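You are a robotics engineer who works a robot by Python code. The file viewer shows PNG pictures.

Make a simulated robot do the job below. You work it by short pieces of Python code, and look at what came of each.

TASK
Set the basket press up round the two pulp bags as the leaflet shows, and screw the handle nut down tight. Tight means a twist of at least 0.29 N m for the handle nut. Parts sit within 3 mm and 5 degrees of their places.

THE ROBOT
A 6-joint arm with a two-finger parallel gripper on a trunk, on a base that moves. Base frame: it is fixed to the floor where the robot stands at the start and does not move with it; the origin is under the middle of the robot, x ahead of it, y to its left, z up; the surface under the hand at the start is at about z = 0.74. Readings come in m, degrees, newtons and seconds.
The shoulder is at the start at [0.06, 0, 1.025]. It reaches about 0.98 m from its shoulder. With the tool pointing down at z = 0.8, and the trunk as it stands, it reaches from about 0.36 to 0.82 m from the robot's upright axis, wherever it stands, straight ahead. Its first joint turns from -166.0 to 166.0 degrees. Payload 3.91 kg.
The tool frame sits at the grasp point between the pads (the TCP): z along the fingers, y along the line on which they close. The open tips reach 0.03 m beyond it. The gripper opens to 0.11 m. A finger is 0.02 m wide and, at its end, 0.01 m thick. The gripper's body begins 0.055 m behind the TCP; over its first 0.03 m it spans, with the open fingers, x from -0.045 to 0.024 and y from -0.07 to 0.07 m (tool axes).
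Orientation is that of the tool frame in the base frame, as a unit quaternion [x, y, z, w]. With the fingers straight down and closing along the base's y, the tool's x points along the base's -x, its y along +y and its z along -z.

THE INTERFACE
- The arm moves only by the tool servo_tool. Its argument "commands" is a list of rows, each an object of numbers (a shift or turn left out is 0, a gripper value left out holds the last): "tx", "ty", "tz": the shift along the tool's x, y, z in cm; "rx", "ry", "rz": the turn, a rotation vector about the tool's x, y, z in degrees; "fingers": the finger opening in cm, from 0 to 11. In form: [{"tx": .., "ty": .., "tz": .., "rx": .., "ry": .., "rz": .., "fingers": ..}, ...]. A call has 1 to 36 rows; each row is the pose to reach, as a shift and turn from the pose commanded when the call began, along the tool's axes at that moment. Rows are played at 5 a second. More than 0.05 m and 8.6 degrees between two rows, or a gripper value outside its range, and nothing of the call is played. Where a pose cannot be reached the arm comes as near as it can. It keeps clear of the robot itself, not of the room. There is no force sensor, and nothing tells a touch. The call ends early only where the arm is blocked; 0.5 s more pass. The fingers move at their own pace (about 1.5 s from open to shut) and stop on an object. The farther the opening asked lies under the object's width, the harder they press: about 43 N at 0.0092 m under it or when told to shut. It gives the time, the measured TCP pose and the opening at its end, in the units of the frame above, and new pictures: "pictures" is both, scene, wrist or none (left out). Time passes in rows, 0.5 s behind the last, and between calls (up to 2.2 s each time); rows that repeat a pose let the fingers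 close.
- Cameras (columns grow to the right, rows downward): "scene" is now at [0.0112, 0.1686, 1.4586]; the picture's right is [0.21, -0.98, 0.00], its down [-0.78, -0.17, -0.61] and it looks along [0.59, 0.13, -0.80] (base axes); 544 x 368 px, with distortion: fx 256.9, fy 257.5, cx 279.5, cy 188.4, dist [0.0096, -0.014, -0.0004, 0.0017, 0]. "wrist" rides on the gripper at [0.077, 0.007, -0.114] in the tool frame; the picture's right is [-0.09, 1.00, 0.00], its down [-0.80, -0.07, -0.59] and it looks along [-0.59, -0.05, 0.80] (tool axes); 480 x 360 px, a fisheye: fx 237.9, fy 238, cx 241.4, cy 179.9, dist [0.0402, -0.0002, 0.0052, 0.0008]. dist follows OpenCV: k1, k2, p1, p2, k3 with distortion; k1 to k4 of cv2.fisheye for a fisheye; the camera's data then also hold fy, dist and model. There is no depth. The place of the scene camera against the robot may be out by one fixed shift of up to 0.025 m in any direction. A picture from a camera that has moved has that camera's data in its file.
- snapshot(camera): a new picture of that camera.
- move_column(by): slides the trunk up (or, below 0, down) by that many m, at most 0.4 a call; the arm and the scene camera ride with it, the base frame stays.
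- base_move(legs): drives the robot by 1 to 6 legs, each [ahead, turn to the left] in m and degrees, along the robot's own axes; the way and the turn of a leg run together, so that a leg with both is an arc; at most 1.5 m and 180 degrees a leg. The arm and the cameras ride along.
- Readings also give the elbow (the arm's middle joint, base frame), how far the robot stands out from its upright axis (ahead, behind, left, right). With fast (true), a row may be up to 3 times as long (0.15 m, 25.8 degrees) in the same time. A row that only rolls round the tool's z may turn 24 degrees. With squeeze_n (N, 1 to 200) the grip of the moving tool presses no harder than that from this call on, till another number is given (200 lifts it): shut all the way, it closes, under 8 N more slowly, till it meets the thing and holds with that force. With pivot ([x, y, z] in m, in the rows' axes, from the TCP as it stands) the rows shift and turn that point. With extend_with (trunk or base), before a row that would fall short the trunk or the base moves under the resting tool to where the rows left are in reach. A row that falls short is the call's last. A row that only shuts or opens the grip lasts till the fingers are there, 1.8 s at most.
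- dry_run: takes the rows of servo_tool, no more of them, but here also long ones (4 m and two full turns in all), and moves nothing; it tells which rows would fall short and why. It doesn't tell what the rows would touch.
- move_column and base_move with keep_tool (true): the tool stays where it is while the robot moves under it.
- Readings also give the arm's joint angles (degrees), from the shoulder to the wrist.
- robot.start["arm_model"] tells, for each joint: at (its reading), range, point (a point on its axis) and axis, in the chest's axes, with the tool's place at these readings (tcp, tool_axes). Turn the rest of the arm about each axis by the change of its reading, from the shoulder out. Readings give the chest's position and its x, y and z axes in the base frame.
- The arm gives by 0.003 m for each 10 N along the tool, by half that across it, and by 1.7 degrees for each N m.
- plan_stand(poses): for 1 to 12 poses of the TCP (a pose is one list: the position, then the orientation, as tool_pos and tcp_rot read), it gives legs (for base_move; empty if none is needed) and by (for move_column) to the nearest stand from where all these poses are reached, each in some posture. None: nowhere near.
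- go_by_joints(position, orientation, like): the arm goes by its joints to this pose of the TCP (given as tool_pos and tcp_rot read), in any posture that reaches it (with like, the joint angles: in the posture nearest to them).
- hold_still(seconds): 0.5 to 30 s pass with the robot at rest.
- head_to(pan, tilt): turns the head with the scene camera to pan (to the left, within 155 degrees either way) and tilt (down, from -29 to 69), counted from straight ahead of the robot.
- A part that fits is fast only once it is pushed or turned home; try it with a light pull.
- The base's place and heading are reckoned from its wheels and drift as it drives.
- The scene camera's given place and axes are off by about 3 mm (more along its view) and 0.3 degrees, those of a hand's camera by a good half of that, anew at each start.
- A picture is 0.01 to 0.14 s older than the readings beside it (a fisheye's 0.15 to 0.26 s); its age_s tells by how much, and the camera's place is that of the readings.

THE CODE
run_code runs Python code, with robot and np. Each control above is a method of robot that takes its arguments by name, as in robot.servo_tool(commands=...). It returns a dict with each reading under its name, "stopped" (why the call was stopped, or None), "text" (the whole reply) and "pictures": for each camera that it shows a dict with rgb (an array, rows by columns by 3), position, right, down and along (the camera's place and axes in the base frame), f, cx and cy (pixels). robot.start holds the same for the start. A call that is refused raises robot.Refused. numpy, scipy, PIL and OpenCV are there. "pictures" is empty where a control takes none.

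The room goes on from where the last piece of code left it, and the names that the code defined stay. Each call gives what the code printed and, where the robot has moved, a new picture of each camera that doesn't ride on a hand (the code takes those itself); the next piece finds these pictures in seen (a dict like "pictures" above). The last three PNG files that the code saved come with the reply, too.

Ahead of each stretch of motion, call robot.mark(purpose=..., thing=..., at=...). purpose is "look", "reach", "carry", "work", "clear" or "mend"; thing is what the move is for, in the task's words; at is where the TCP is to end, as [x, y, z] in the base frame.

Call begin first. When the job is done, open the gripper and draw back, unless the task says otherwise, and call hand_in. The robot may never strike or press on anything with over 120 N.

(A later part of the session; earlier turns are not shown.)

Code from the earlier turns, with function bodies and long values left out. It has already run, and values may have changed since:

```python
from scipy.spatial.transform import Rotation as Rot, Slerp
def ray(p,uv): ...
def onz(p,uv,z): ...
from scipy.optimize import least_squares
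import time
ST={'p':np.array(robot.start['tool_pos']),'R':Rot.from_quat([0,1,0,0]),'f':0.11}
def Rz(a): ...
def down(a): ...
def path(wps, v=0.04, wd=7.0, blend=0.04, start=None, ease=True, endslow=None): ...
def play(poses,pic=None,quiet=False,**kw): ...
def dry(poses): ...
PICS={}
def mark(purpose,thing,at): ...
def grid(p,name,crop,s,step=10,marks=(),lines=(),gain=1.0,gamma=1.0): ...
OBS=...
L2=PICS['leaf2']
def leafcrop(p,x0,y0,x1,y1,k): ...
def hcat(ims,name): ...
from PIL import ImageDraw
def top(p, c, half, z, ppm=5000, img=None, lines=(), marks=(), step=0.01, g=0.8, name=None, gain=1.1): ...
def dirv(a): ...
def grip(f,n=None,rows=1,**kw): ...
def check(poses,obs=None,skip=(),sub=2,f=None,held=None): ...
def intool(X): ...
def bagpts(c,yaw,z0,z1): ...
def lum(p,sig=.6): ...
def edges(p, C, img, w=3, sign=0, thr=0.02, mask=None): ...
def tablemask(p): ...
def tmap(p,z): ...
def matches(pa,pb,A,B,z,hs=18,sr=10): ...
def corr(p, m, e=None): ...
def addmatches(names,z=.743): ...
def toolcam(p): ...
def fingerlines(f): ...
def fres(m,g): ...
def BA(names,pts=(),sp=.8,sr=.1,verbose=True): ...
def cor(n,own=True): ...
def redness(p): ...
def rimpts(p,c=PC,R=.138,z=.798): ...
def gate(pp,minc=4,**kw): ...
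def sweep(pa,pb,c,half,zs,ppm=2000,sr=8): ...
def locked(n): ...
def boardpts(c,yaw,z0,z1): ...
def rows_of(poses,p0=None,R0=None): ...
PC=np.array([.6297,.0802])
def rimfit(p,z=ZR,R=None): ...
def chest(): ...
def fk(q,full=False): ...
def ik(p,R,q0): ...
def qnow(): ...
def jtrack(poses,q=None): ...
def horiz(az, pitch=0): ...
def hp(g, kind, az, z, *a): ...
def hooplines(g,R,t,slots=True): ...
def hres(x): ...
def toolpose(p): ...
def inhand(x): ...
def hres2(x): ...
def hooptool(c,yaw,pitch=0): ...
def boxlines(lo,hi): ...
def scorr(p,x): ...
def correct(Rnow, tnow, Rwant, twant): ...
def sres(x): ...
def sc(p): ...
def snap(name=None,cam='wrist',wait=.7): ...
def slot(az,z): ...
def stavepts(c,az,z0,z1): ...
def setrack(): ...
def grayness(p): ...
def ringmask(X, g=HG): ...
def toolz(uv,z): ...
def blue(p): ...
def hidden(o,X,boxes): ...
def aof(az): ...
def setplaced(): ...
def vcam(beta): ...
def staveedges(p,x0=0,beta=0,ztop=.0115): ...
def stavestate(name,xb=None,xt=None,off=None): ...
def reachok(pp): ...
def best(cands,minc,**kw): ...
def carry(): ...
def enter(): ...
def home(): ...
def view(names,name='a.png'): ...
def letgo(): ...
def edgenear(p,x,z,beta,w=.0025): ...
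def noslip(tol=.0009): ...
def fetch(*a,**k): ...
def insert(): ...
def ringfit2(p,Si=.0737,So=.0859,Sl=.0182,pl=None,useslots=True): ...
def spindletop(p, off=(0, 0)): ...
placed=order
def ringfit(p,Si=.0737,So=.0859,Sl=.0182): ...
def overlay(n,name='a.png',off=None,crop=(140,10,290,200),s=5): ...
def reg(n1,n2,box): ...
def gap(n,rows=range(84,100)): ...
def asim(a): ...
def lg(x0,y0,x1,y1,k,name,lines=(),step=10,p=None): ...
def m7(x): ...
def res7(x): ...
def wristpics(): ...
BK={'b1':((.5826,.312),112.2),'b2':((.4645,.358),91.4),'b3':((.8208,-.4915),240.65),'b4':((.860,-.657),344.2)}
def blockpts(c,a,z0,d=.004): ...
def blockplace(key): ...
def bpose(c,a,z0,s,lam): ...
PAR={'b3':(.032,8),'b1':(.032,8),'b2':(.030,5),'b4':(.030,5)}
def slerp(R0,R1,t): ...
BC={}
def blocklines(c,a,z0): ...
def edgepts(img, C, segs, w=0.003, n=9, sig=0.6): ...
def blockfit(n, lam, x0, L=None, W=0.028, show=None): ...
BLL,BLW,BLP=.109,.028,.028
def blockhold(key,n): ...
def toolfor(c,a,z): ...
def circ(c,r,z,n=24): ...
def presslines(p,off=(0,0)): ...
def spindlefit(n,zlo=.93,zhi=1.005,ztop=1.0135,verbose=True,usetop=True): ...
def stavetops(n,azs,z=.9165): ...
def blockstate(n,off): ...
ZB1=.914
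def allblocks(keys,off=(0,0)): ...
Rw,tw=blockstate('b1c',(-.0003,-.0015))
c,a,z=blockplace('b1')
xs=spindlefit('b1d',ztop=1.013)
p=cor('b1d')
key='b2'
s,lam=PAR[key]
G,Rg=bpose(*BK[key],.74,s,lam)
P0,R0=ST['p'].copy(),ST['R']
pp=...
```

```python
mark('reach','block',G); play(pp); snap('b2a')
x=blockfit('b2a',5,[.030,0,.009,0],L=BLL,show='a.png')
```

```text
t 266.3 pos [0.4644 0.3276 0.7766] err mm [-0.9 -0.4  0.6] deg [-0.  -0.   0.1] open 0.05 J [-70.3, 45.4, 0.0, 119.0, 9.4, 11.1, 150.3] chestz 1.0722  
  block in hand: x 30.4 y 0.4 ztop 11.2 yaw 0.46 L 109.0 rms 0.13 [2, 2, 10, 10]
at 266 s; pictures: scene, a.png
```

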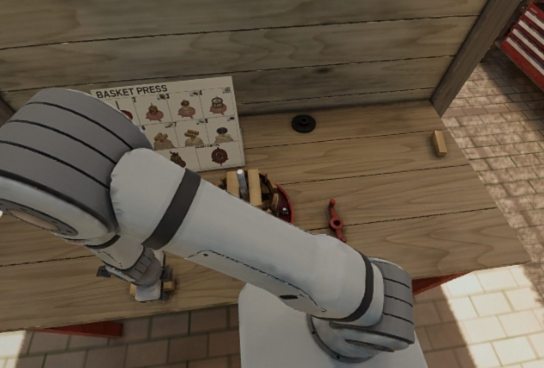

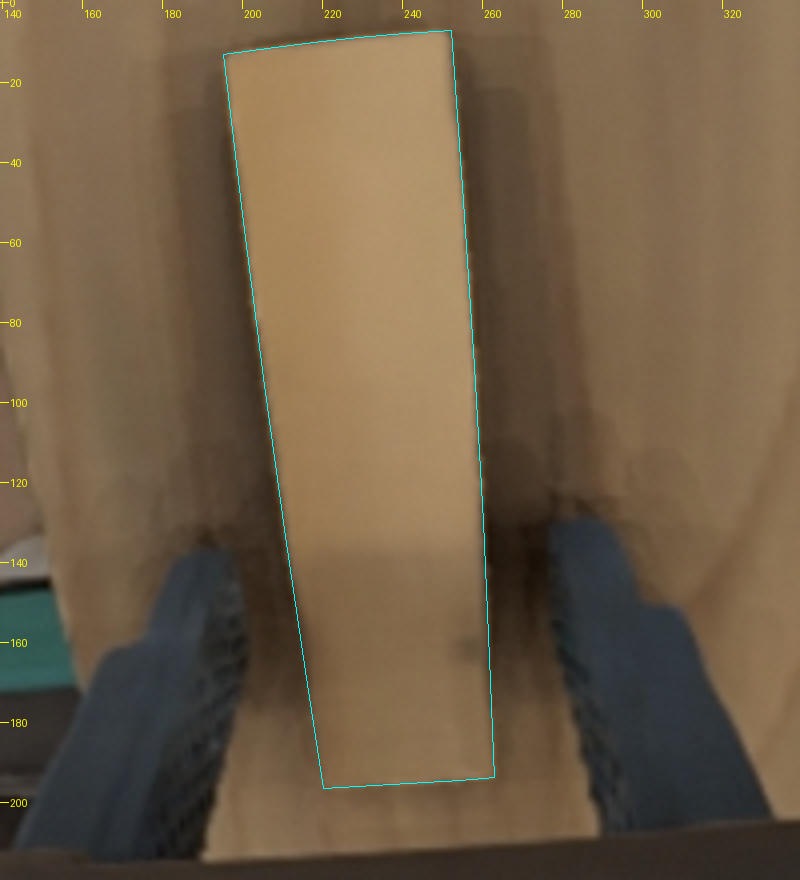

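```python
r=grip(0.0,30); snap('b2b'); blockhold('b2','b2b'); OBS.pop('b2'); assert .025<r['opening']<.029
ZB1=.915; ZB2=ZB1+.028
for k,kk in(('p1','b1'),('p3','b3')): OBS[k]=blockpts(*blockplace(kk)[:2],ZB1)
c,a,z=blockplace('b2'); side=dirv(180)[:2]
H,RH=toolfor(c+side*.003,a,z+.008); P0,R0=ST['p'].copy(),ST['R']
w=[(P0+[0,0,.04],None,None,.028),(np.array([.53,.24,1.0]),slerp(R0,RH,.6)),(H+[-.025,.005,.025],RH),(H,RH,None,.014)]
pp=path(w,blend=[.02,.08,.02],v=.046,wd=8.2)
cc=check(pp,obs=['spindle','placed','p1','p3','tray','hoop','chest'],f=.027,held=BC['held']); d=dry(pp)
print(len(pp),reachok(pp),cc,d)
assert d.startswith('every') and all(v[0]>6 for v in cc.values())
mark('carry','block',toolfor(c,a,z)[0]); play(pp); snap('b2c'); p=cor('b2c')
blockhold('b2','b2c'); xs=spindlefit('b2c',ztop=1.0135,zlo=.96); Rw,tw=blockstate('b2c',xs[:2])
grid(p,'a.png',(120,0,420,220),4,step=20,gamma=.7,lines=presslines(p,xs[:2])[:-2]+allblocks(['b3','b1'],xs[:2]))
```

```text
t 268.0 pos [0.4644 0.3273 0.7765] err mm [-0.8 -0.7  0.5] deg [-0.1  0.1  0.2] open 0.0271 J [-70.3, 45.4, 0.0, 119.0, 9.2, 11.1, 150.4] chestz 1.0723  
  block in hand: x 31.4 y 0.2 ztop 8.9 yaw 0.23 L 109.0 rms 0.07 [3, 2, 10, 10]
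14 True {'spindle': (11.6, 'tip+', 13), 'held/spindle': (8.4, 13), 'held/placed': (34.9, 13), 'p1': (34.6, 'tip+', 9), 'held/p1': (8.0, 13), 'p3': (14.1, 'tip+', 13), 'held/p3': (8.0, 13)} every row is in reach
t 271.1 pos [0.6    0.0508 0.9887] err mm [1.2 2.1 0.8] deg [-0.2  0.3  0.2] open 0.0271 J [-26.8, 4.3, 0.0, 139.5, 7.7, 34.5, 110.5] chestz 1.0722  
  block in hand: x 31.3 y 0.2 ztop 8.5 yaw 0.32 L 109.0 rms 0.14 [2, 2, 10, 10]
  spindle off [ 2.2 -0.6] ztop 1.0140 rtop 5.91 r 9.00 rms 0.73 29
  block off mm [-5.7  2.8  9. ] deg [ 0.24 -0.15 -0.03]
at 271 s; pictures: scene, a.png
```

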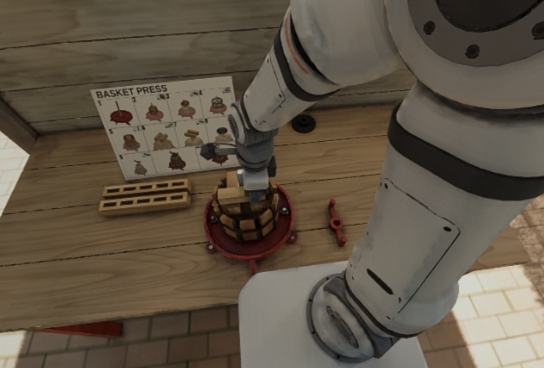

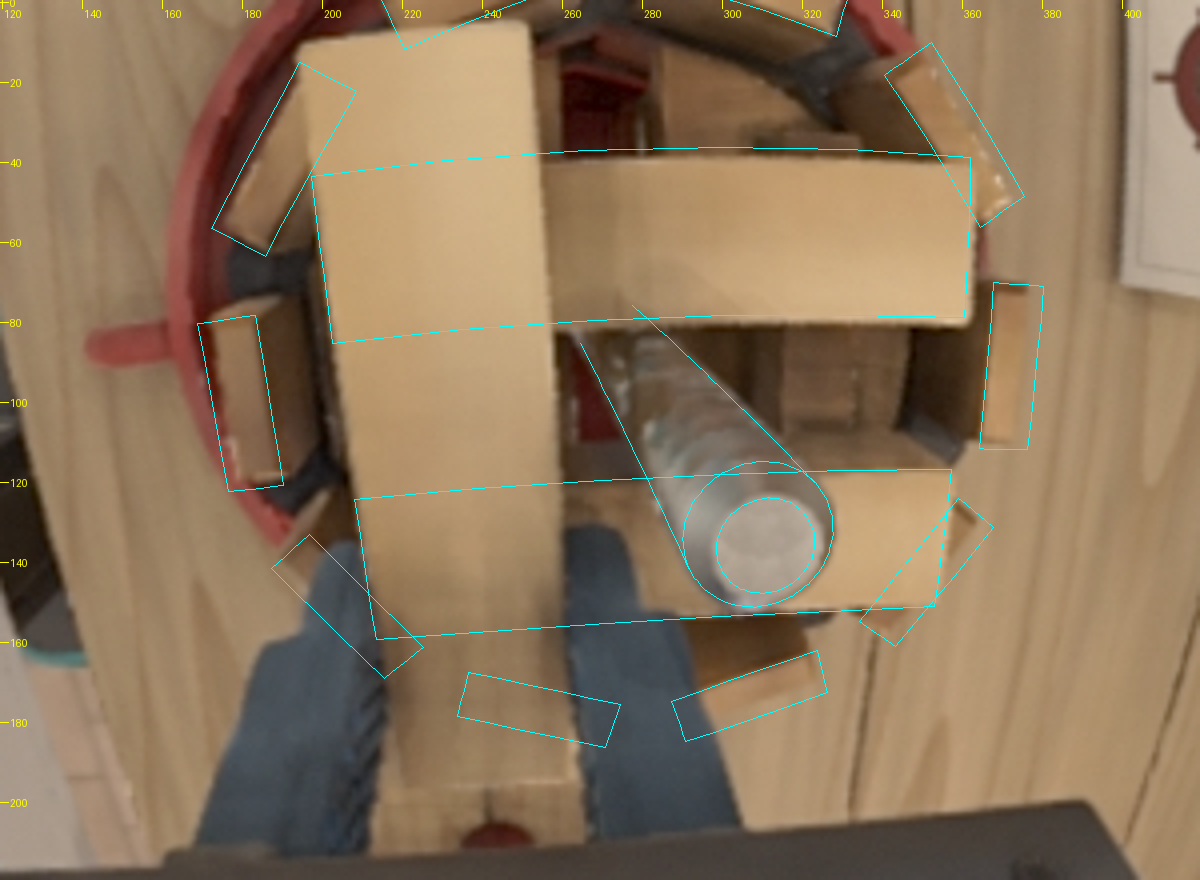

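```python
Rw,tw=blockstate('b2c',(.0023,-.0006))
c,a,z=blockplace('b2')
pp=path([correct(Rw,tw,down(a),np.r_[c,z+.004])+(None,.006),correct(Rw,tw,down(a),np.r_[c,z])+(None,.003)],blend=.002)
print(check(pp,obs=['spindle','p3'],f=.036))
play(pp); snap('b2d'); x=blockfit('b2d',5,BC['x'][:4],L=BLL); xs=spindlefit('b2d',ztop=1.0135,zlo=.96); blockstate('b2d',xs[:2])
p=cor('b2d'); grid(p,'a.png',(120,0,420,220),4,step=20,gamma=.7,lines=presslines(p,xs[:2])[:-2]+allblocks(['b3','b1','b2'],xs[:2]))
```

```text
block off mm [-5.8  2.8  9. ] deg [ 0.24 -0.15 -0.03]
{'spindle': (10.7, 'tip+', 0), 'p3': (4.9, 'tip-', 4)}
t 272.3 pos [0.6034 0.0462 0.9804] err mm [-1.   0.5  1.6] deg [ 0.  -0.3  0.2] open 0.0271 J [-25.7, 5.5, 0.0, 140.0, 8.4, 32.1, 108.6] chestz 1.0723  
  block in hand: x 31.4 y 0.2 ztop 8.4 yaw 0.20 L 109.0 rms 0.17 [2, 2, 10, 10]
  spindle off [ 0.  -0.2] ztop 1.0140 rtop 5.94 r 8.94 rms 0.43 38
  block off mm [ 1.8 -1.7  0.5] deg [-0.41  0.25 -0.05]
at 272 s; pictures: scene, a.png
```

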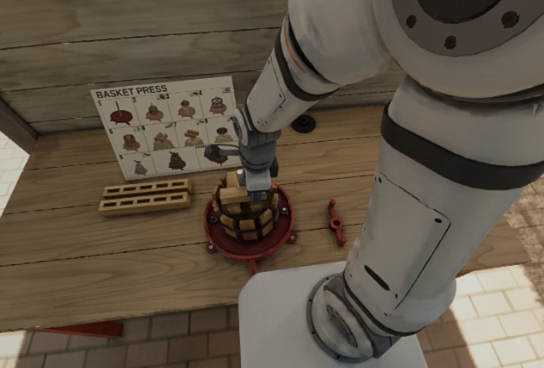

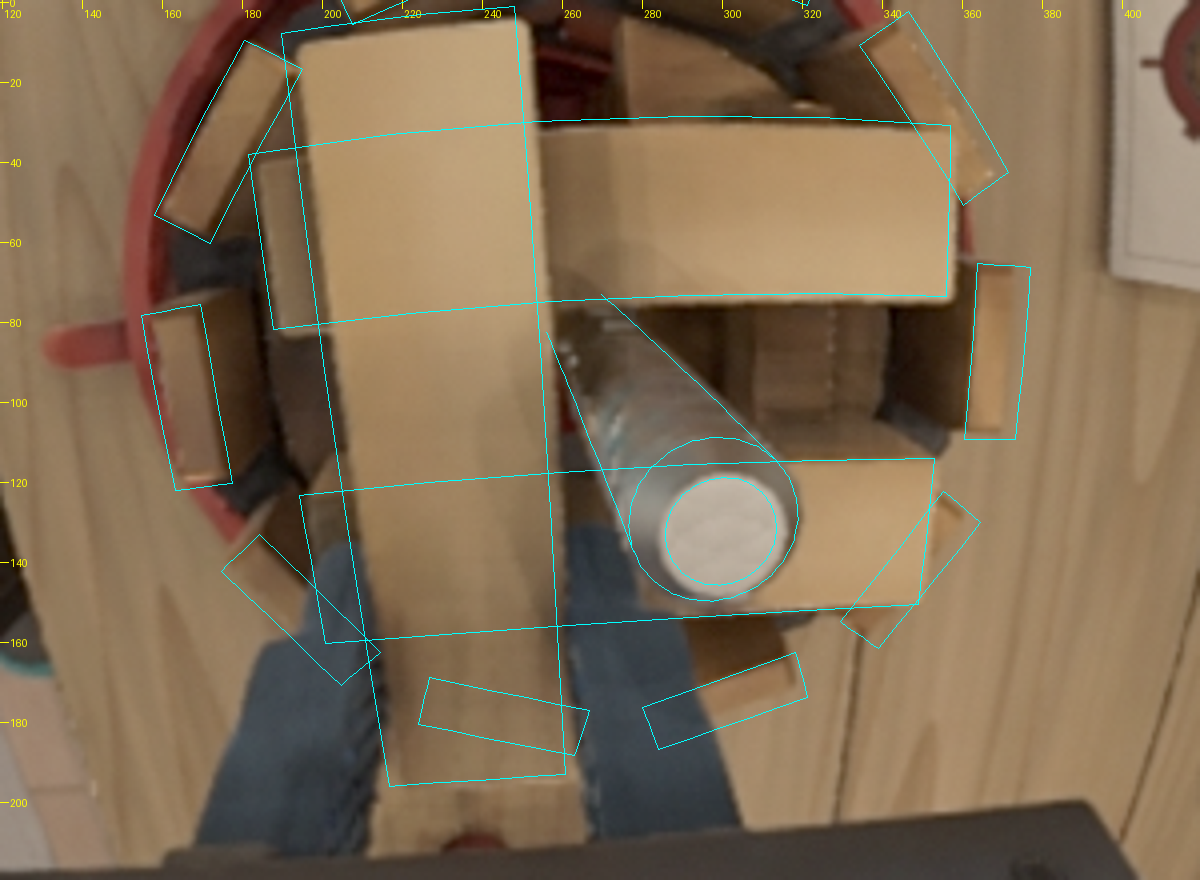

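```python
P0=ST['p'].copy(); d=np.array([-.0015,.0014,0])
play([(P0+[0,0,.0018]+d*.4,ST['R'],ST['f']),(P0+d+[0,0,.0018],ST['R'],ST['f']),(P0+d,ST['R'],ST['f'])])
snap('b2e'); x=blockfit('b2e',5,BC['x'][:4],L=BLL); xs=spindlefit('b2e',ztop=1.0135,zlo=.96); blockstate('b2e',xs[:2])
p=cor('b2e'); grid(p,'a.png',(120,0,420,220),4,step=20,gamma=.7,lines=presslines(p,xs[:2])[:-2]+allblocks(['b3','b1','b2'],xs[:2]))
```

```text
t 273.4 pos [0.6027 0.0474 0.9806] err mm [-0.2  0.3  1.8] deg [ 0.1 -0.1  0.2] open 0.0271 J [-26.0, 5.4, 0.0, 140.1, 8.4, 32.1, 108.9] chestz 1.0722  
  block in hand: x 31.4 y 0.2 ztop 8.6 yaw 0.22 L 109.0 rms 0.07 [2, 2, 10, 10]
  spindle off [-0.  -1.4] ztop 1.0140 rtop 5.96 r 9.01 rms 0.51 35
  block off mm [-0.1  0.1  1.2] deg [-0.36  0.17 -0.04]
at 273 s; pictures: scene, a.png
```

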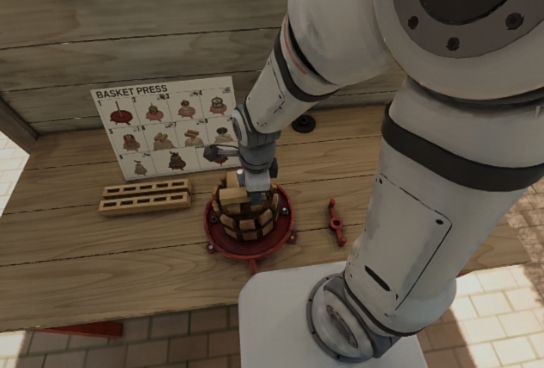

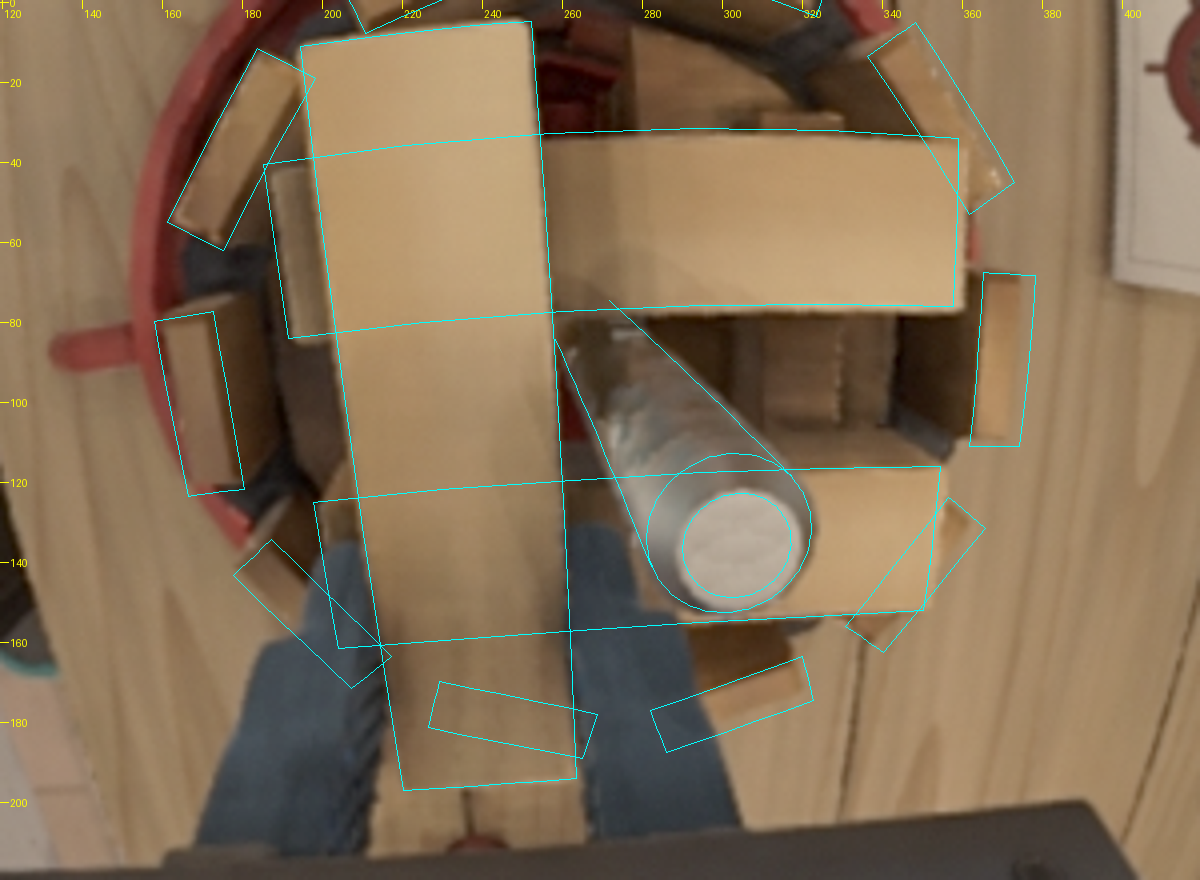

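```python
mark('clear','block',ST['p']+[0,0,.04]); grip(.036); snap('b2f')
x=blockfit('b2f',5,BC['x'][:4],L=BLL)
OBS['p2']=blockpts(*blockplace('b2')[:2],ZB2)
key='b4'; s,lam=PAR[key]; G,Rg=bpose(*BK[key],.74,s,lam); P0,R0=ST['p'].copy(),ST['R']
pp=path([(P0+[0,-.008,.042],None,None,.025),(np.array([.66,-.15,1.0]),slerp(R0,Rg,.3),.05),(G+[-.01,.02,.09],Rg,.055),(G+[0,0,.035],Rg,.055,.025)],blend=[.014,.08,.03],v=.046,wd=8.2)
cc=check(pp,obs=['spindle','placed','p1','p3','p2','b4','table','nut','wall','chest']); d=dry(pp)
print(len(pp),reachok(pp),cc,d)
assert d.startswith('every') and all(v[0]>(0 if k=='p2' else 4) for k,v in cc.items())
mark('reach','block',G); play(pp); snap('b4a'); p=cor('b4a')
hcat([grid(p,None,(160,0,320,220),3,step=20,gamma=.8,lines=blocklines(*BK['b4'],.7395)),top(p,BK['b4'][0],.07,.7675,4700,step=.02)],'a.png')
```

```text
t 274.4 pos [0.603  0.0476 0.9804] err mm [0.1 0.5 1.6] deg [-0.  -0.2  0.3] open 0.0363 J [-26.0, 5.4, 0.0, 140.0, 8.4, 32.1, 109.0] chestz 1.0722  
  block in hand: x 31.3 y 0.5 ztop 8.6 yaw 0.36 L 109.0 rms 0.13 [2, 2, 10, 10]
21 True {'spindle': (12.3, 'tip+', 0), 'placed': (35.9, 'tip-', 0), 'p1': (36.6, 'tip+', 0), 'p3': (9.0, 'tip-', 0), 'p2': (2.8, 'tip-', 1), 'b4': (19.3, 'tip+', 20)} every row is in reach
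t 279.1 pos [ 0.8336 -0.6475  0.8136] err mm [2.4 1.3 2.6] deg [ 0.2 -0.1  0.2] open 0.0541 J [47.5, 70.2, 0.0, 50.3, 3.2, 55.4, 147.1] chestz 1.0722
at 279 s; pictures: scene, a.png
```

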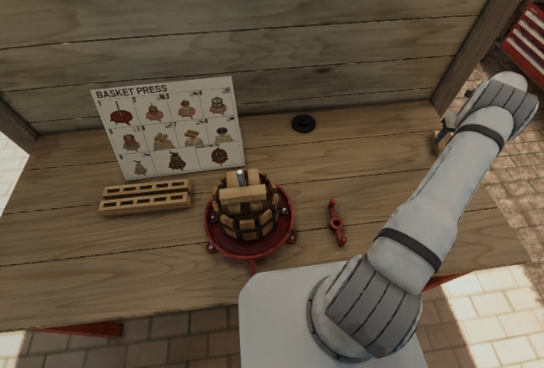

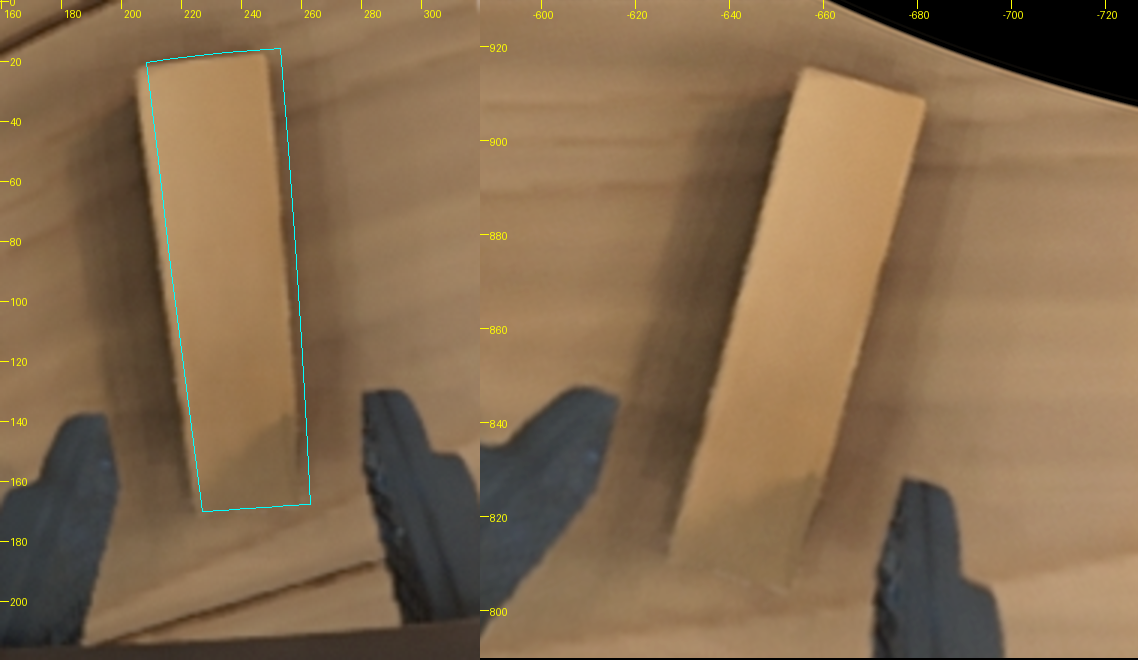

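```python
tp,tR=toolpose(p); e=tp-ST['p']; print(e*1000)
BK['b4']=((.860,-.6546),344.6); G,Rg=bpose(*BK['b4'],.74,s,lam); G=G-e*[1,1,.4]
play(path([(G,Rg,.055,.02)])); r=grip(0.0,30); assert .025<r['opening']<.029
snap('b4b'); blockhold('b4','b4b'); OBS.pop('b4')
c,a,z=blockplace('b4'); side=dirv(0)[:2]
H,RH=toolfor(c+side*.002,a,z+.007); P0,R0=ST['p'].copy(),ST['R']
w=[(P0+[0,0,.05],None,None,.028),(np.array([.74,-.25,1.01]),slerp(R0,RH,.7)),(H+[.025,-.012,.025],RH),(H,RH,None,.014)]
pp=path(w,blend=[.02,.1,.02],v=.046,wd=8.2)
cc=check(pp,obs=['spindle','placed','p1','p3','p2','tray','hoop','nut'],f=.027,held=BC['held']); d=dry(pp)
print(len(pp),reachok(pp),cc,d)
```

```text
[0.2364 2.0676 3.0769]
t 280.3 pos [ 0.8314 -0.6485  0.7758] err mm [0.6 0.2 1. ] deg [ 0.2 -0.1 -0.2] open 0.0541 J [47.6, 73.8, 0.0, 48.9, 3.3, 53.2, 146.8] chestz 1.0722  
t 281.7 pos [ 0.8311 -0.6486  0.7755] err mm [0.2 0.1 0.7] deg [0.2 0.2 0.3] open 0.0272 J [47.6, 73.9, 0.0, 48.9, 3.3, 53.2, 146.4] chestz 1.0723  
  block in hand: x 31.1 y 0.1 ztop 8.6 yaw 0.19 L 109.0 rms 0.10 [2, 2, 10, 10]
22 True {'spindle': (11.1, 'tip-', 21), 'held/spindle': (7.4, 21), 'held/placed': (34.1, 21), 'p1': (35.5, 'tip+', 21), 'held/p1': (7.0, 21), 'p3': (12.8, 'tip-', 21), 'held/p3': (7.0, 21), 'p2': (20.5, 'tip-', 21), 'held/p2': (30.0, 21)} every row is in reach
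at 282 s; pictures: scene
```

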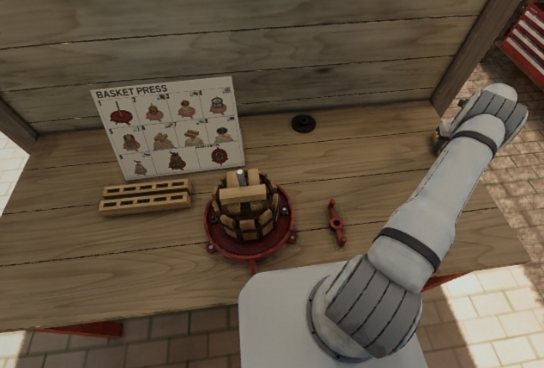

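```python
snap('s_b4',cam='scene')
mark('carry','block',toolfor(c,a,z)[0]); play(pp); snap('b4c'); p=cor('b4c')
blockhold('b4','b4c'); xs=spindlefit('b4c',ztop=1.0135,zlo=.96); Rw,tw=blockstate('b4c',xs[:2])
grid(p,'a.png',(50,0,350,220),4,step=20,gamma=.7,lines=presslines(p,xs[:2])[:-2]+allblocks(['b3','b1','b2'],xs[:2]))
```

```text
t 286.4 pos [0.659  0.0493 0.9862] err mm [-0.9  0.  -0.4] deg [-0.1  0.2  0.1] open 0.0272 J [-22.6, 11.0, 0.0, 131.0, 7.7, 36.6, 106.6] chestz 1.0722  
  block in hand: x 31.1 y 0.1 ztop 8.8 yaw 0.12 L 109.0 rms 0.17 [2, 2, 10, 10]
  spindle off [-1.9  1.3] ztop 1.0139 rtop 5.83 r 8.43 rms 1.01 35
  block off mm [1.5 0.9 6.6] deg [ 0.28 -0.12 -0.06]
at 286 s; pictures: scene, a.png
```

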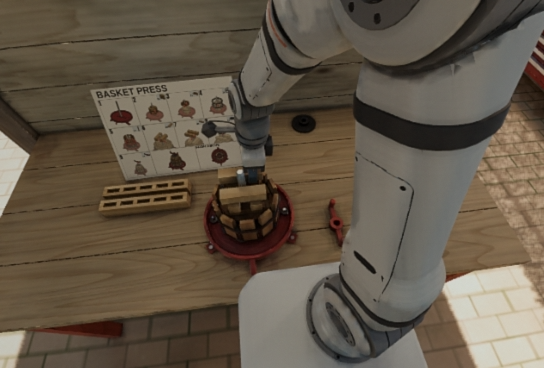

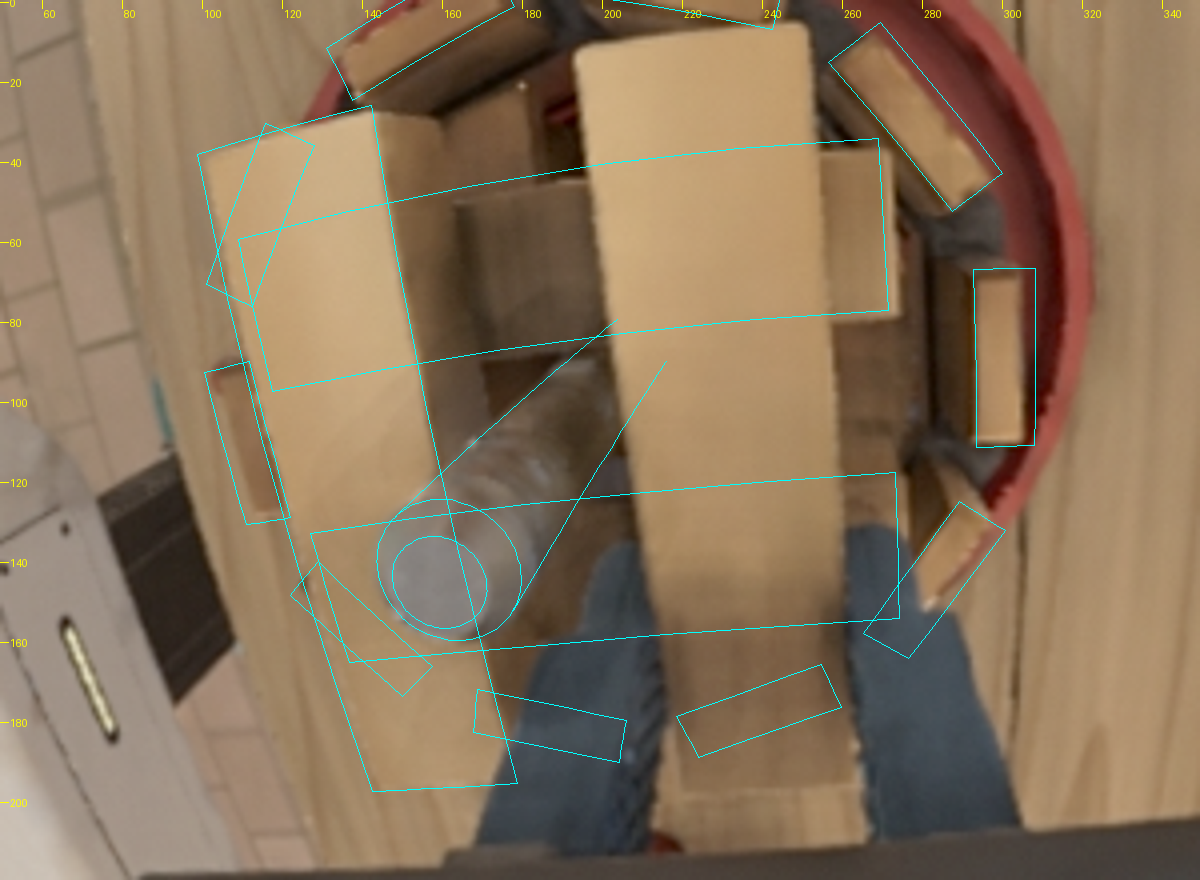

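```python
c,a,z=blockplace('b4')
pp=path([correct(Rw,tw,down(a),np.r_[c+[.0002,.0002],z+.003])+(None,.005),correct(Rw,tw,down(a),np.r_[c+[.0002,.0002],z])+(None,.003)],blend=.002)
play(pp); snap('b4d'); x=blockfit('b4d',5,BC['x'][:4],L=BLL); xs=spindlefit('b4d',ztop=1.0135,zlo=.975); blockstate('b4d',xs[:2])
p=cor('b4d'); grid(p,'a.png',(50,0,350,220),4,step=20,gamma=.7,lines=presslines(p,xs[:2])[:-2]+allblocks(['b3','b1','b2','b4'],xs[:2]))
```

```text
t 287.5 pos [0.6585 0.0501 0.981 ] err mm [0.1 1.6 1.1] deg [ 0.2 -0.  -0. ] open 0.0272 J [-22.3, 11.3, 0.0, 132.0, 8.3, 34.7, 105.7] chestz 1.0722  
  block in hand: x 31.2 y 0.1 ztop 8.7 yaw 0.15 L 109.0 rms 0.14 [2, 2, 10, 10]
  spindle off [-0.5 -2. ] ztop 1.0143 rtop 6.24 r 8.49 rms 1.45 29
  block off mm [-0.6  1.1  1.3] deg [-0.33  0.35 -0.17]
at 288 s; pictures: scene, a.png
```

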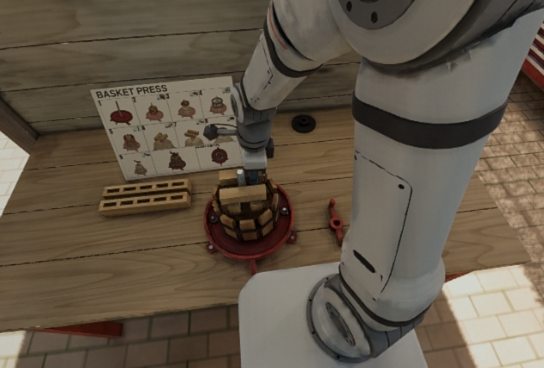

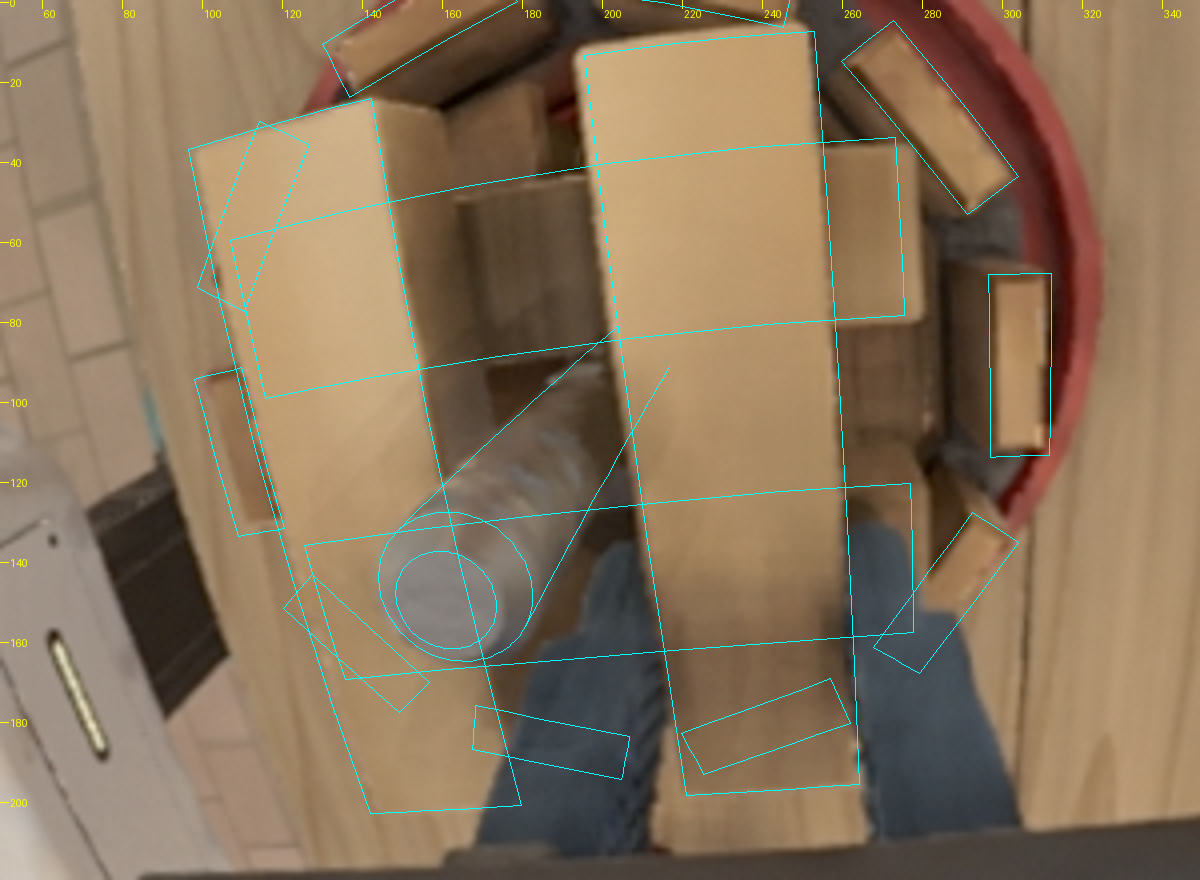

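```python
def rectsegs(c,a,z,hl,hw,ml=.003,mw=.003):
    ex,ey=dirv(a),dirv(a+90); C=np.r_[c[:2],z]
    return [(C+ex*hl-ey*(hw-mw),C+ex*hl+ey*(hw-mw),ex),(C-ex*hl-ey*(hw-mw),C-ex*hl+ey*(hw-mw),-ex),(C+ey*hw-ex*(hl-ml),C+ey*hw+ex*(hl-ml),ey),(C-ey*hw-ex*(hl-ml),C-ey*hw+ex*(hl-ml),-ey)]
VIEWS={'b3c':([], 'b3',8),'b3d':([], 'b3',8),'b1c':(['b3'],'b1',8),'b1d':(['b3'],'b1',8),'b2c':(['b3','b1'],'b2',5),'b2d':(['b3','b1'],'b2',5),'b2e':(['b3','b1'],'b2',5),'b4c':(['b3','b1','b2'],'b4',5),'b4d':(['b3','b1','b2'],'b4',5)}
OFF0={'b3c':(.2,.8),'b3d':(-1.2,-.7),'b1c':(-.3,-1.5),'b1d':(.8,-1.4),'b2c':(2.3,-.6),'b2d':(0,-.2),'b2e':(0,-1.4),'b4c':(-1.9,1.3),'b4d':(0,-1.8)}
def occluders(n,blocks,held,lam,off):
    p=cor(n); tp,tR=toolpose(p); I=Rot.identity(); c3=np.r_[PC+off,0]; tV=tR*Rot.from_euler('y',-lam,degrees=True)
    B={'fingers':(tR,tp,(-.012,-.035,-.06),(.012,.035,.032)),'rail':(tR,tp,(-.1,-.07,-.1),(.026,.07,-.053)),'sp':(I,c3,(-.0105,-.0105,.8),(.0105,.0105,1.016))}
    if held: B['held']=(tV,tp,(-.027,-.0165,.007),(.091,.0165,.04))
    for k in blocks:
        c,a,z=blockplace(k); B[k]=(Rz(a),np.r_[c+off,z],(-.057,-.0165,0),(.057,.0165,.029))
    return B
def collect(n,off):
    blocks,held,lam=VIEWS[n]; p=cor(n); B=occluders(n,blocks,held,lam,off); out=[]
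    items=[(('s',a),rectsegs(slot(a,0)[:2]+off,a+90.3,.9165,.0165,.0045,.003,.0015),.0019) for a in placed]+[(('b',k),rectsegs(blockplace(k)[0]+off,blockplace(k)[1],blockplace(k)[2]+.028,.0545,.014),.0035) for k in blocks]
    for key,segs,w in items:
        E=edgepts(p['rgb'],p,segs,w)
        for k,q,g in E:
            X=onz(p,q,segs[0][0][2])
            if hidden(p['position'],X[None],[v for kk,v in B.items() if kk!=key[1]])[0] or q[1]<3: continue
            out.append((key,k,q,g))
    return out
OB={n:collect(n,np.array(OFF0[n])/1000) for n in VIEWS}
def showobs(n,crop):
    im=grid(cor(n),None,crop,2.2,step=40,gamma=.7); d=ImageDraw.Draw(im)
    for key,k,q,g in OB[n]:
        x,y=(q[0]-crop[0]+.5)*2.2,(q[1]-crop[1]+.5)*2.2; d.ellipse([x-1.3,y-1.3,x+1.3,y+1.3],fill='cyan' if key[0]=='s' else 'lime')
    return im
hcat([showobs('b2e',(130,0,400,210)),showobs('b4d',(70,0,340,210))],'a.png')
hcat([showobs('b3d',(130,0,400,210)),showobs('b1d',(70,0,340,210))],'b.png')
```

```text
at 288 s; pictures: a.png, b.png
```

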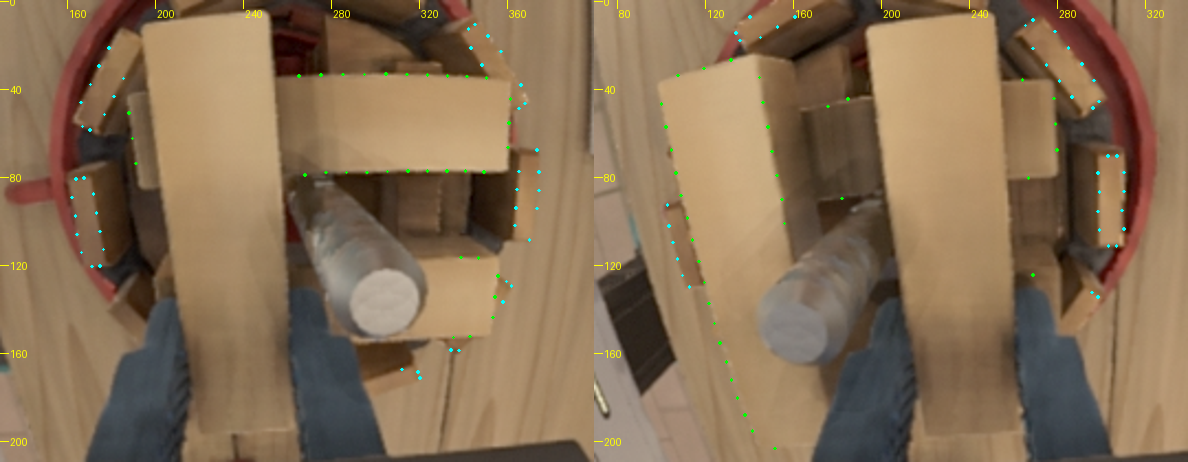

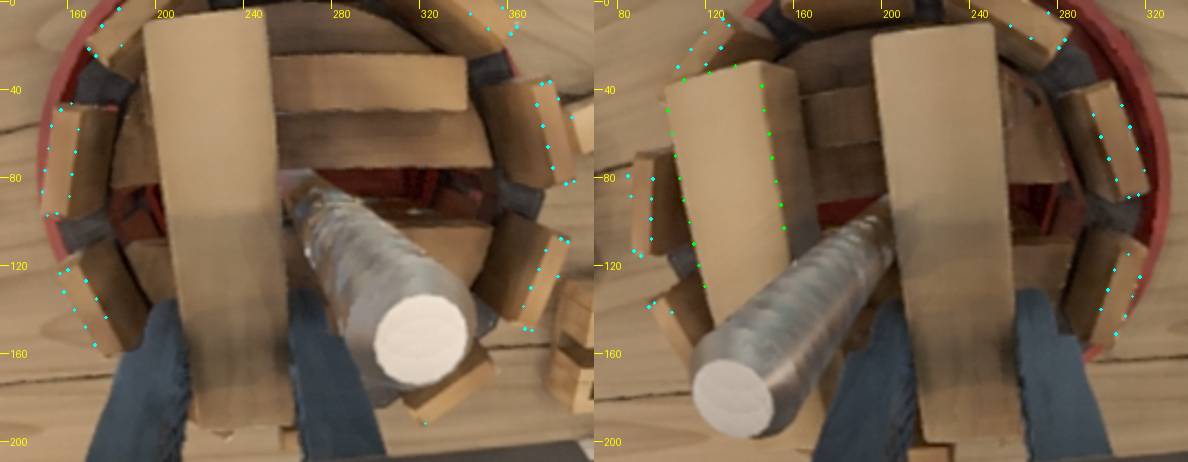

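```python
def spindleobs(n,off,zlo):
    p=cor(n); o_=p['position']; pc=PC+off; d=pc-o_[:2]; D=np.linalg.norm(d); nn=np.array([-d[1],d[0]])/D; r=.0087; segs=[]
    for s in(-1,1):
        e=s*nn*np.sqrt(1-(r/D)**2)-d/D*r/D; q=pc+r*e; segs.append((np.r_[q,zlo],np.r_[q,1.005],np.r_[e,0]))
    for t in np.arange(0,360,45) if n[:2]!='b4' else []:
        e=dirv(t);f=dirv(t+90); c=np.r_[pc,1.014]+.0059*e; segs.append((c-f*.0006,c+f*.0006,e))
    return [(('p',0),min(k,2),q,g) for k,q,g in edgepts(p['rgb'],p,segs,.0013)]
SO={n:spindleobs(n,np.array(OFF0[n])/1000,.955 if n[:2] in('b3','b1') else .975) for n in VIEWS}
def bundle(views,groups,verbose=True):
    names=list(views); A=sorted(placed); par={}
    for n in names: par[n]=np.r_[np.array(OFF0[n]),0,0,0,0]
    for a in A: par[('s',a)]=np.zeros(2)
    par['S']=np.array([4.5,16.5,916.5,0]); par['P']=np.array([8.7,5.9,1014.]); par['B']=np.array([54.5,14.])
    for n in names:
        for k in VIEWS[n][0]: par[('b',k,groups(n,k))]=np.zeros(4)
    keys=list(par); x0=np.concatenate([par[k] for k in keys]); idx=np.cumsum([0]+[len(par[k]) for k in keys])
    RAY={n:[(key,k,ray(cor(n),q)) for key,k,q,g in OB[n]+SO[n]] for n in names}; POS={n:cor(n)['position'] for n in names}
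    GR={}
    for n in names:
        for key,k,d in RAY[n]: GR.setdefault((n,key,k),[]).append(d)
    GR={k:np.array(v) for k,v in GR.items()}
    def res(x):
        P={k:x[idx[i]:idx[i+1]] for i,k in enumerate(keys)}; o=[]
        RM={n:Rot.from_rotvec(np.radians(P[n][3:6])).as_matrix() for n in names}
        for (n,key,k),D in GR.items():
            c0=(POS[n]-np.r_[PC,0])*1000-P[n][:3]; D=D@RM[n].T
            def at(z): return c0[:2]+D[:,:2]*((z-c0[2])/D[:,2])[:,None]
            if key[0]=='p':
                if k<2: dd=D[:,:2]/np.linalg.norm(D[:,:2],axis=1)[:,None]; o.append((np.abs(dd[:,0]*c0[1]-dd[:,1]*c0[0])-P['P'][0])/.25)
                else: o.append((np.linalg.norm(at(P['P'][2]),axis=1)-P['P'][1])/.25)
                continue
            if key[0]=='s':
                a=key[1]+.3; c=dirv(a)[:2]*(79.8+P['S'][3]+P[key][0])+dirv(a+90)[:2]*P[key][1]; a+=90; z=P['S'][2]; hl,hw=P['S'][1],P['S'][0]; sg=.6
            else:
                b=P[('b',key[1],groups(n,key[1]))]; c,a,z=blockplace(key[1]); c=(c-PC)*1000+b[:2]; a=a+b[2]; z=z*1000+28+b[3]; hl,hw=P['B']; sg=.35
            X=at(z)-c; e=dirv(a+[0,180,90,270][k])[:2]; o.append((X@e-(hl if k<2 else hw))/sg)
        for n in names: o+=[P[n][:2]/3,P[n][2:3]/1.,P[n][3:]/.25]
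        for a in A: o.append(P[('s',a)]/.6)
        o+=[np.array([(P['S'][2]-916.5)/1,P['S'][3]/1,(P['P'][2]-1014)/2,(P['B'][0]-54.5)/.4,(P['B'][1]-14)/.3])]+[P[k][2:]/[3,1.5] for k in keys if k[0]=='b' and isinstance(k,tuple)]+[P[k][:2]/10 for k in keys if k[0]=='b' and isinstance(k,tuple)]
        return np.concatenate(o)
    o=least_squares(res,x0,loss='soft_l1',max_nfev=40); sd=np.sqrt(np.diag(np.linalg.pinv(o.jac.T@o.jac)))
    P={k:o.x[idx[i]:idx[i+1]] for i,k in enumerate(keys)}
    for i,k in enumerate(keys):
        if verbose and k[0]!='s': print(k,np.round(P[k],1),np.round(sd[idx[i]:idx[i+1]],1))
    print('rms',o.fun.std()); return P
t0=time.time(); PB=bundle(VIEWS,lambda n,k: 0 if n in('b1c','b1d','b2c') else (1 if n[:2]=='b2' else 2)); print(time.time()-t0)
```

```text
b3c [ 0.3  1.1 -1.   0.1 -0.  -0.1] [0.4 0.3 0.5 0.1 0.1 0.1]
b3d [-1.2 -0.6 -0.1  0.1 -0.  -0. ] [0.4 0.3 0.5 0.1 0.1 0.1]
b1c [ 0.1 -1.4 -0.8  0.  -0.3  0.1] [0.4 0.6 0.5 0.1 0.1 0.2]
b1d [ 0.1 -0.8  0.7 -0.3 -0.   0.1] [0.4 0.5 0.5 0.1 0.1 0.2]
b2c [ 1.9  0.1  0.3  0.1  0.  -0. ] [0.3 0.5 0.5 0.1 0.1 0.1]
b2d [-0.1  0.5  0.8  0.  -0.2 -0.1] [0.3 0.4 0.5 0.1 0.1 0.1]
b2e [-0.5 -0.3  1.6  0.1 -0.1 -0.1] [0.3 0.4 0.5 0.1 0.1 0.1]
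b4c [-2.4  1.4 -0.2 -0.1  0.3  0.1] [0.7 0.6 0.6 0.2 0.2 0.2]
b4d [-0.  -1.9  1.2 -0.2  0.2  0.1] [0.6 0.7 0.5 0.2 0.2 0.2]
S [  4.3  16.3 918.   -1.5] [0.1 0.2 1.6 0.8]
P [   8.7    5.8 1015. ] [0.1 0.1 0.8]
B [54.6 13.7] [0.3 0.1]
('b', 'b3', 0) [ 0.7 -0.9  0.6  0.1] [0.3 0.5 0.2 0.7]
('b', 'b1', 0) [ 0.6 -1.9  0.   1.1] [0.6 0.4 0.3 1.1]
('b', 'b3', 1) [ 1.5 -0.1 -0.7 -0.4] [0.6 1.1 1.2 1.1]
('b', 'b1', 1) [ 1.8 -1.9 -0.  -0.1] [0.3 0.3 0.3 0.7]
('b', 'b3', 2) [ 0.  -2.1  0.   0.1] [10.   2.6  2.9  1.5]
('b', 'b1', 2) [ 1.4 -2.   0.5  1.6] [0.5 0.4 0.3 1.5]
('b', 'b2', 2) [-0.1 -1.1 -0.1 -0.6] [0.5 0.4 0.2 0.7]
rms 0.7806550709025709
28.561833143234253
at 288 s; pictures: none, as the robot has not moved
```

```python
S=sc(PICS['s_b4']); print(S['position'])
def boxlines(c,a,z):
    T=Rz(a).apply([(-BLL/2,-BLW/2,0),(BLL/2,-BLW/2,0),(BLL/2,BLW/2,0),(-BLL/2,BLW/2,0),(-BLL/2,-BLW/2,0)])+np.r_[c[:2],z]
    return [T,T+[0,0,BLW]]+[np.array([t,t+[0,0,BLW]]) for t in T[:4]]
L=presslines(S)[:4]+allblocks(['b3','b1','b2'])+presslines(S)[4:-2]
hcat([grid(S,None,(205,160,285,235),7.5,gamma=.6,step=10,lines=L),grid(S,None,(205,160,285,235),7.5,gamma=.6,step=10)],'a.png')
```

```text
[0.2702 0.033  1.4968]
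at 288 s; pictures: a.png
```

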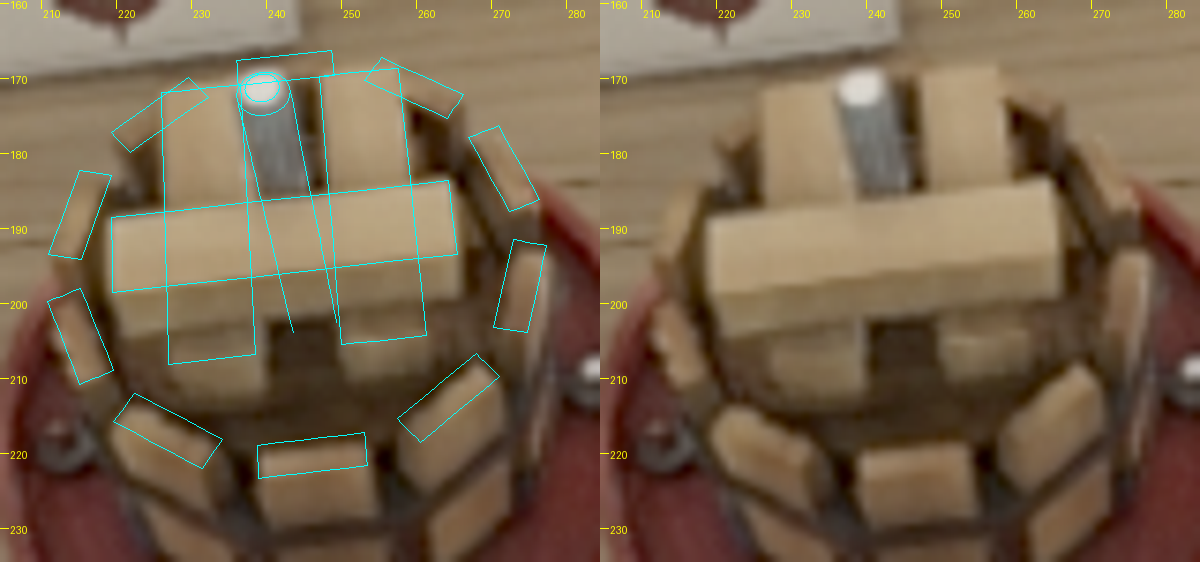

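```python
def rep(p,segs,labels,w=.006,sig=.4):
    E=edgepts(p['rgb'],p,segs,w,sig=sig)
    for i,(A,B,N) in enumerate(segs):
        A,B,N=map(np.array,(A,B,N)); n2=np.cross(B-A,N); v=[]
        for k,q,g in E:
            if k==i:
                d=ray(p,q); X=p['position']+d*((A-p['position'])@n2)/(d@n2); v.append((X-A)@N*1000)
        print(labels[i],np.round(v,1),'median %.1f'%np.median(v) if v else '')
V=dirv(90.3);U=dirv(.3); c3=np.r_[PC,0]; Z=np.array([0,0,1.])
segs=[];lab=[]
for nm,v0,u0,u1,z in (('b1 outer',.042,0,.045,.943),('b1 inner near',.014,-.054,-.046,.943),('b3 inner',-.014,0,.045,.943),('b3 inner near',-.014,-.054,-.046,.943),('b3 outer',-.042,0,.03,.943),('b2 left',.0545,-.039,-.017,.971),('b2 right',-.0545,-.039,-.017,.971)):
    segs.append((c3+V*v0+U*u0+Z*z,c3+V*v0+U*u1+Z*z,V)); lab.append(nm)
for nm,v0 in(('spindle left',.0087),('spindle right',-.0087)):
    segs.append((c3+V*v0+Z*.965,c3+V*v0+Z*1.003,V)); lab.append(nm)
for nm,v0 in(('b1 end face inner',.014),('b3 end face inner',-.014),('b1 end face outer',.042),('b3 end face outer',-.042)):
    segs.append((c3+V*v0-U*.0545+Z*.92,c3+V*v0-U*.0545+Z*.94,V)); lab.append(nm)
rep(S,segs,lab)
```

```text
b1 outer [-0.4 -0.4 -0.1 -0.4 -0.2 -0.4 -0.8] median -0.4
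b1 inner near [-3.1 -2.7] median -2.9
b3 inner [-0.5 -0.7 -0.4  0.5  0.3  0.1 -0.2] median -0.2
b3 inner near [1.1 0.9] median 1.0
b3 outer [-0.8 -1.  -1.2 -0.2 -0.2] median -0.8
b2 left [1.7 1.8 2.1] median 1.8
b2 right [-0.8 -1.4 -0.7] median -0.8
spindle left [0.2 0.9 0.3 1.  0.8 0.6] median 0.7
spindle right [-0.1  0.3  0.5] median 0.3
b1 end face inner [-0.5 -1.  -1.6] median -1.0
b3 end face inner [0.5 0.5 1.6] median 0.5
b1 end face outer [-1.8 -0.8 -0.2] median -0.8
b3 end face outer [ 0.2  0.5 -0.2] median 0.2
at 288 s; pictures: none, as the robot has not moved
```

```python
mark('clear','block',ST['p']+[0,0,.04]); grip(.036); snap('b4e')
x=blockfit('b4e',5,BC['x'][:4],L=BLL)
OBS['p4']=blockpts(*blockplace('b4')[:2],ZB2)
S=sc(PICS['s_b4'])
hcat([grid(S,None,(280,105,328,145),12,gamma=.5,step=10),grid(cor('bag1a'),None,(285,160,365,220),8,gamma=.5,step=10)],'a.png')
hcat([top(S,(1.035,-.16),.08,.748,3500,g=.55,step=.02),top(cor('bag1a'),(1.035,-.16),.08,.748,3500,g=.55,step=.02)],'b.png')
hcat([asim(leafcrop(L2,70,490,330,660,3)),asim(leafcrop(L2,600,440,800,620,3))],'c.png')
```

```text
t 288.1 pos [0.6584 0.05   0.9808] err mm [0.  1.5 0.9] deg [ 0.2 -0.  -0. ] open 0.0362 J [-22.3, 11.3, 0.0, 132.0, 8.3, 34.6, 105.7] chestz 1.0722  
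  block in hand: x 31.1 y 0.0 ztop 9.1 yaw 0.17 L 109.0 rms 0.11 [2, 2, 10, 10]
at 288 s; pictures: scene, a.png, b.png, c.png
```

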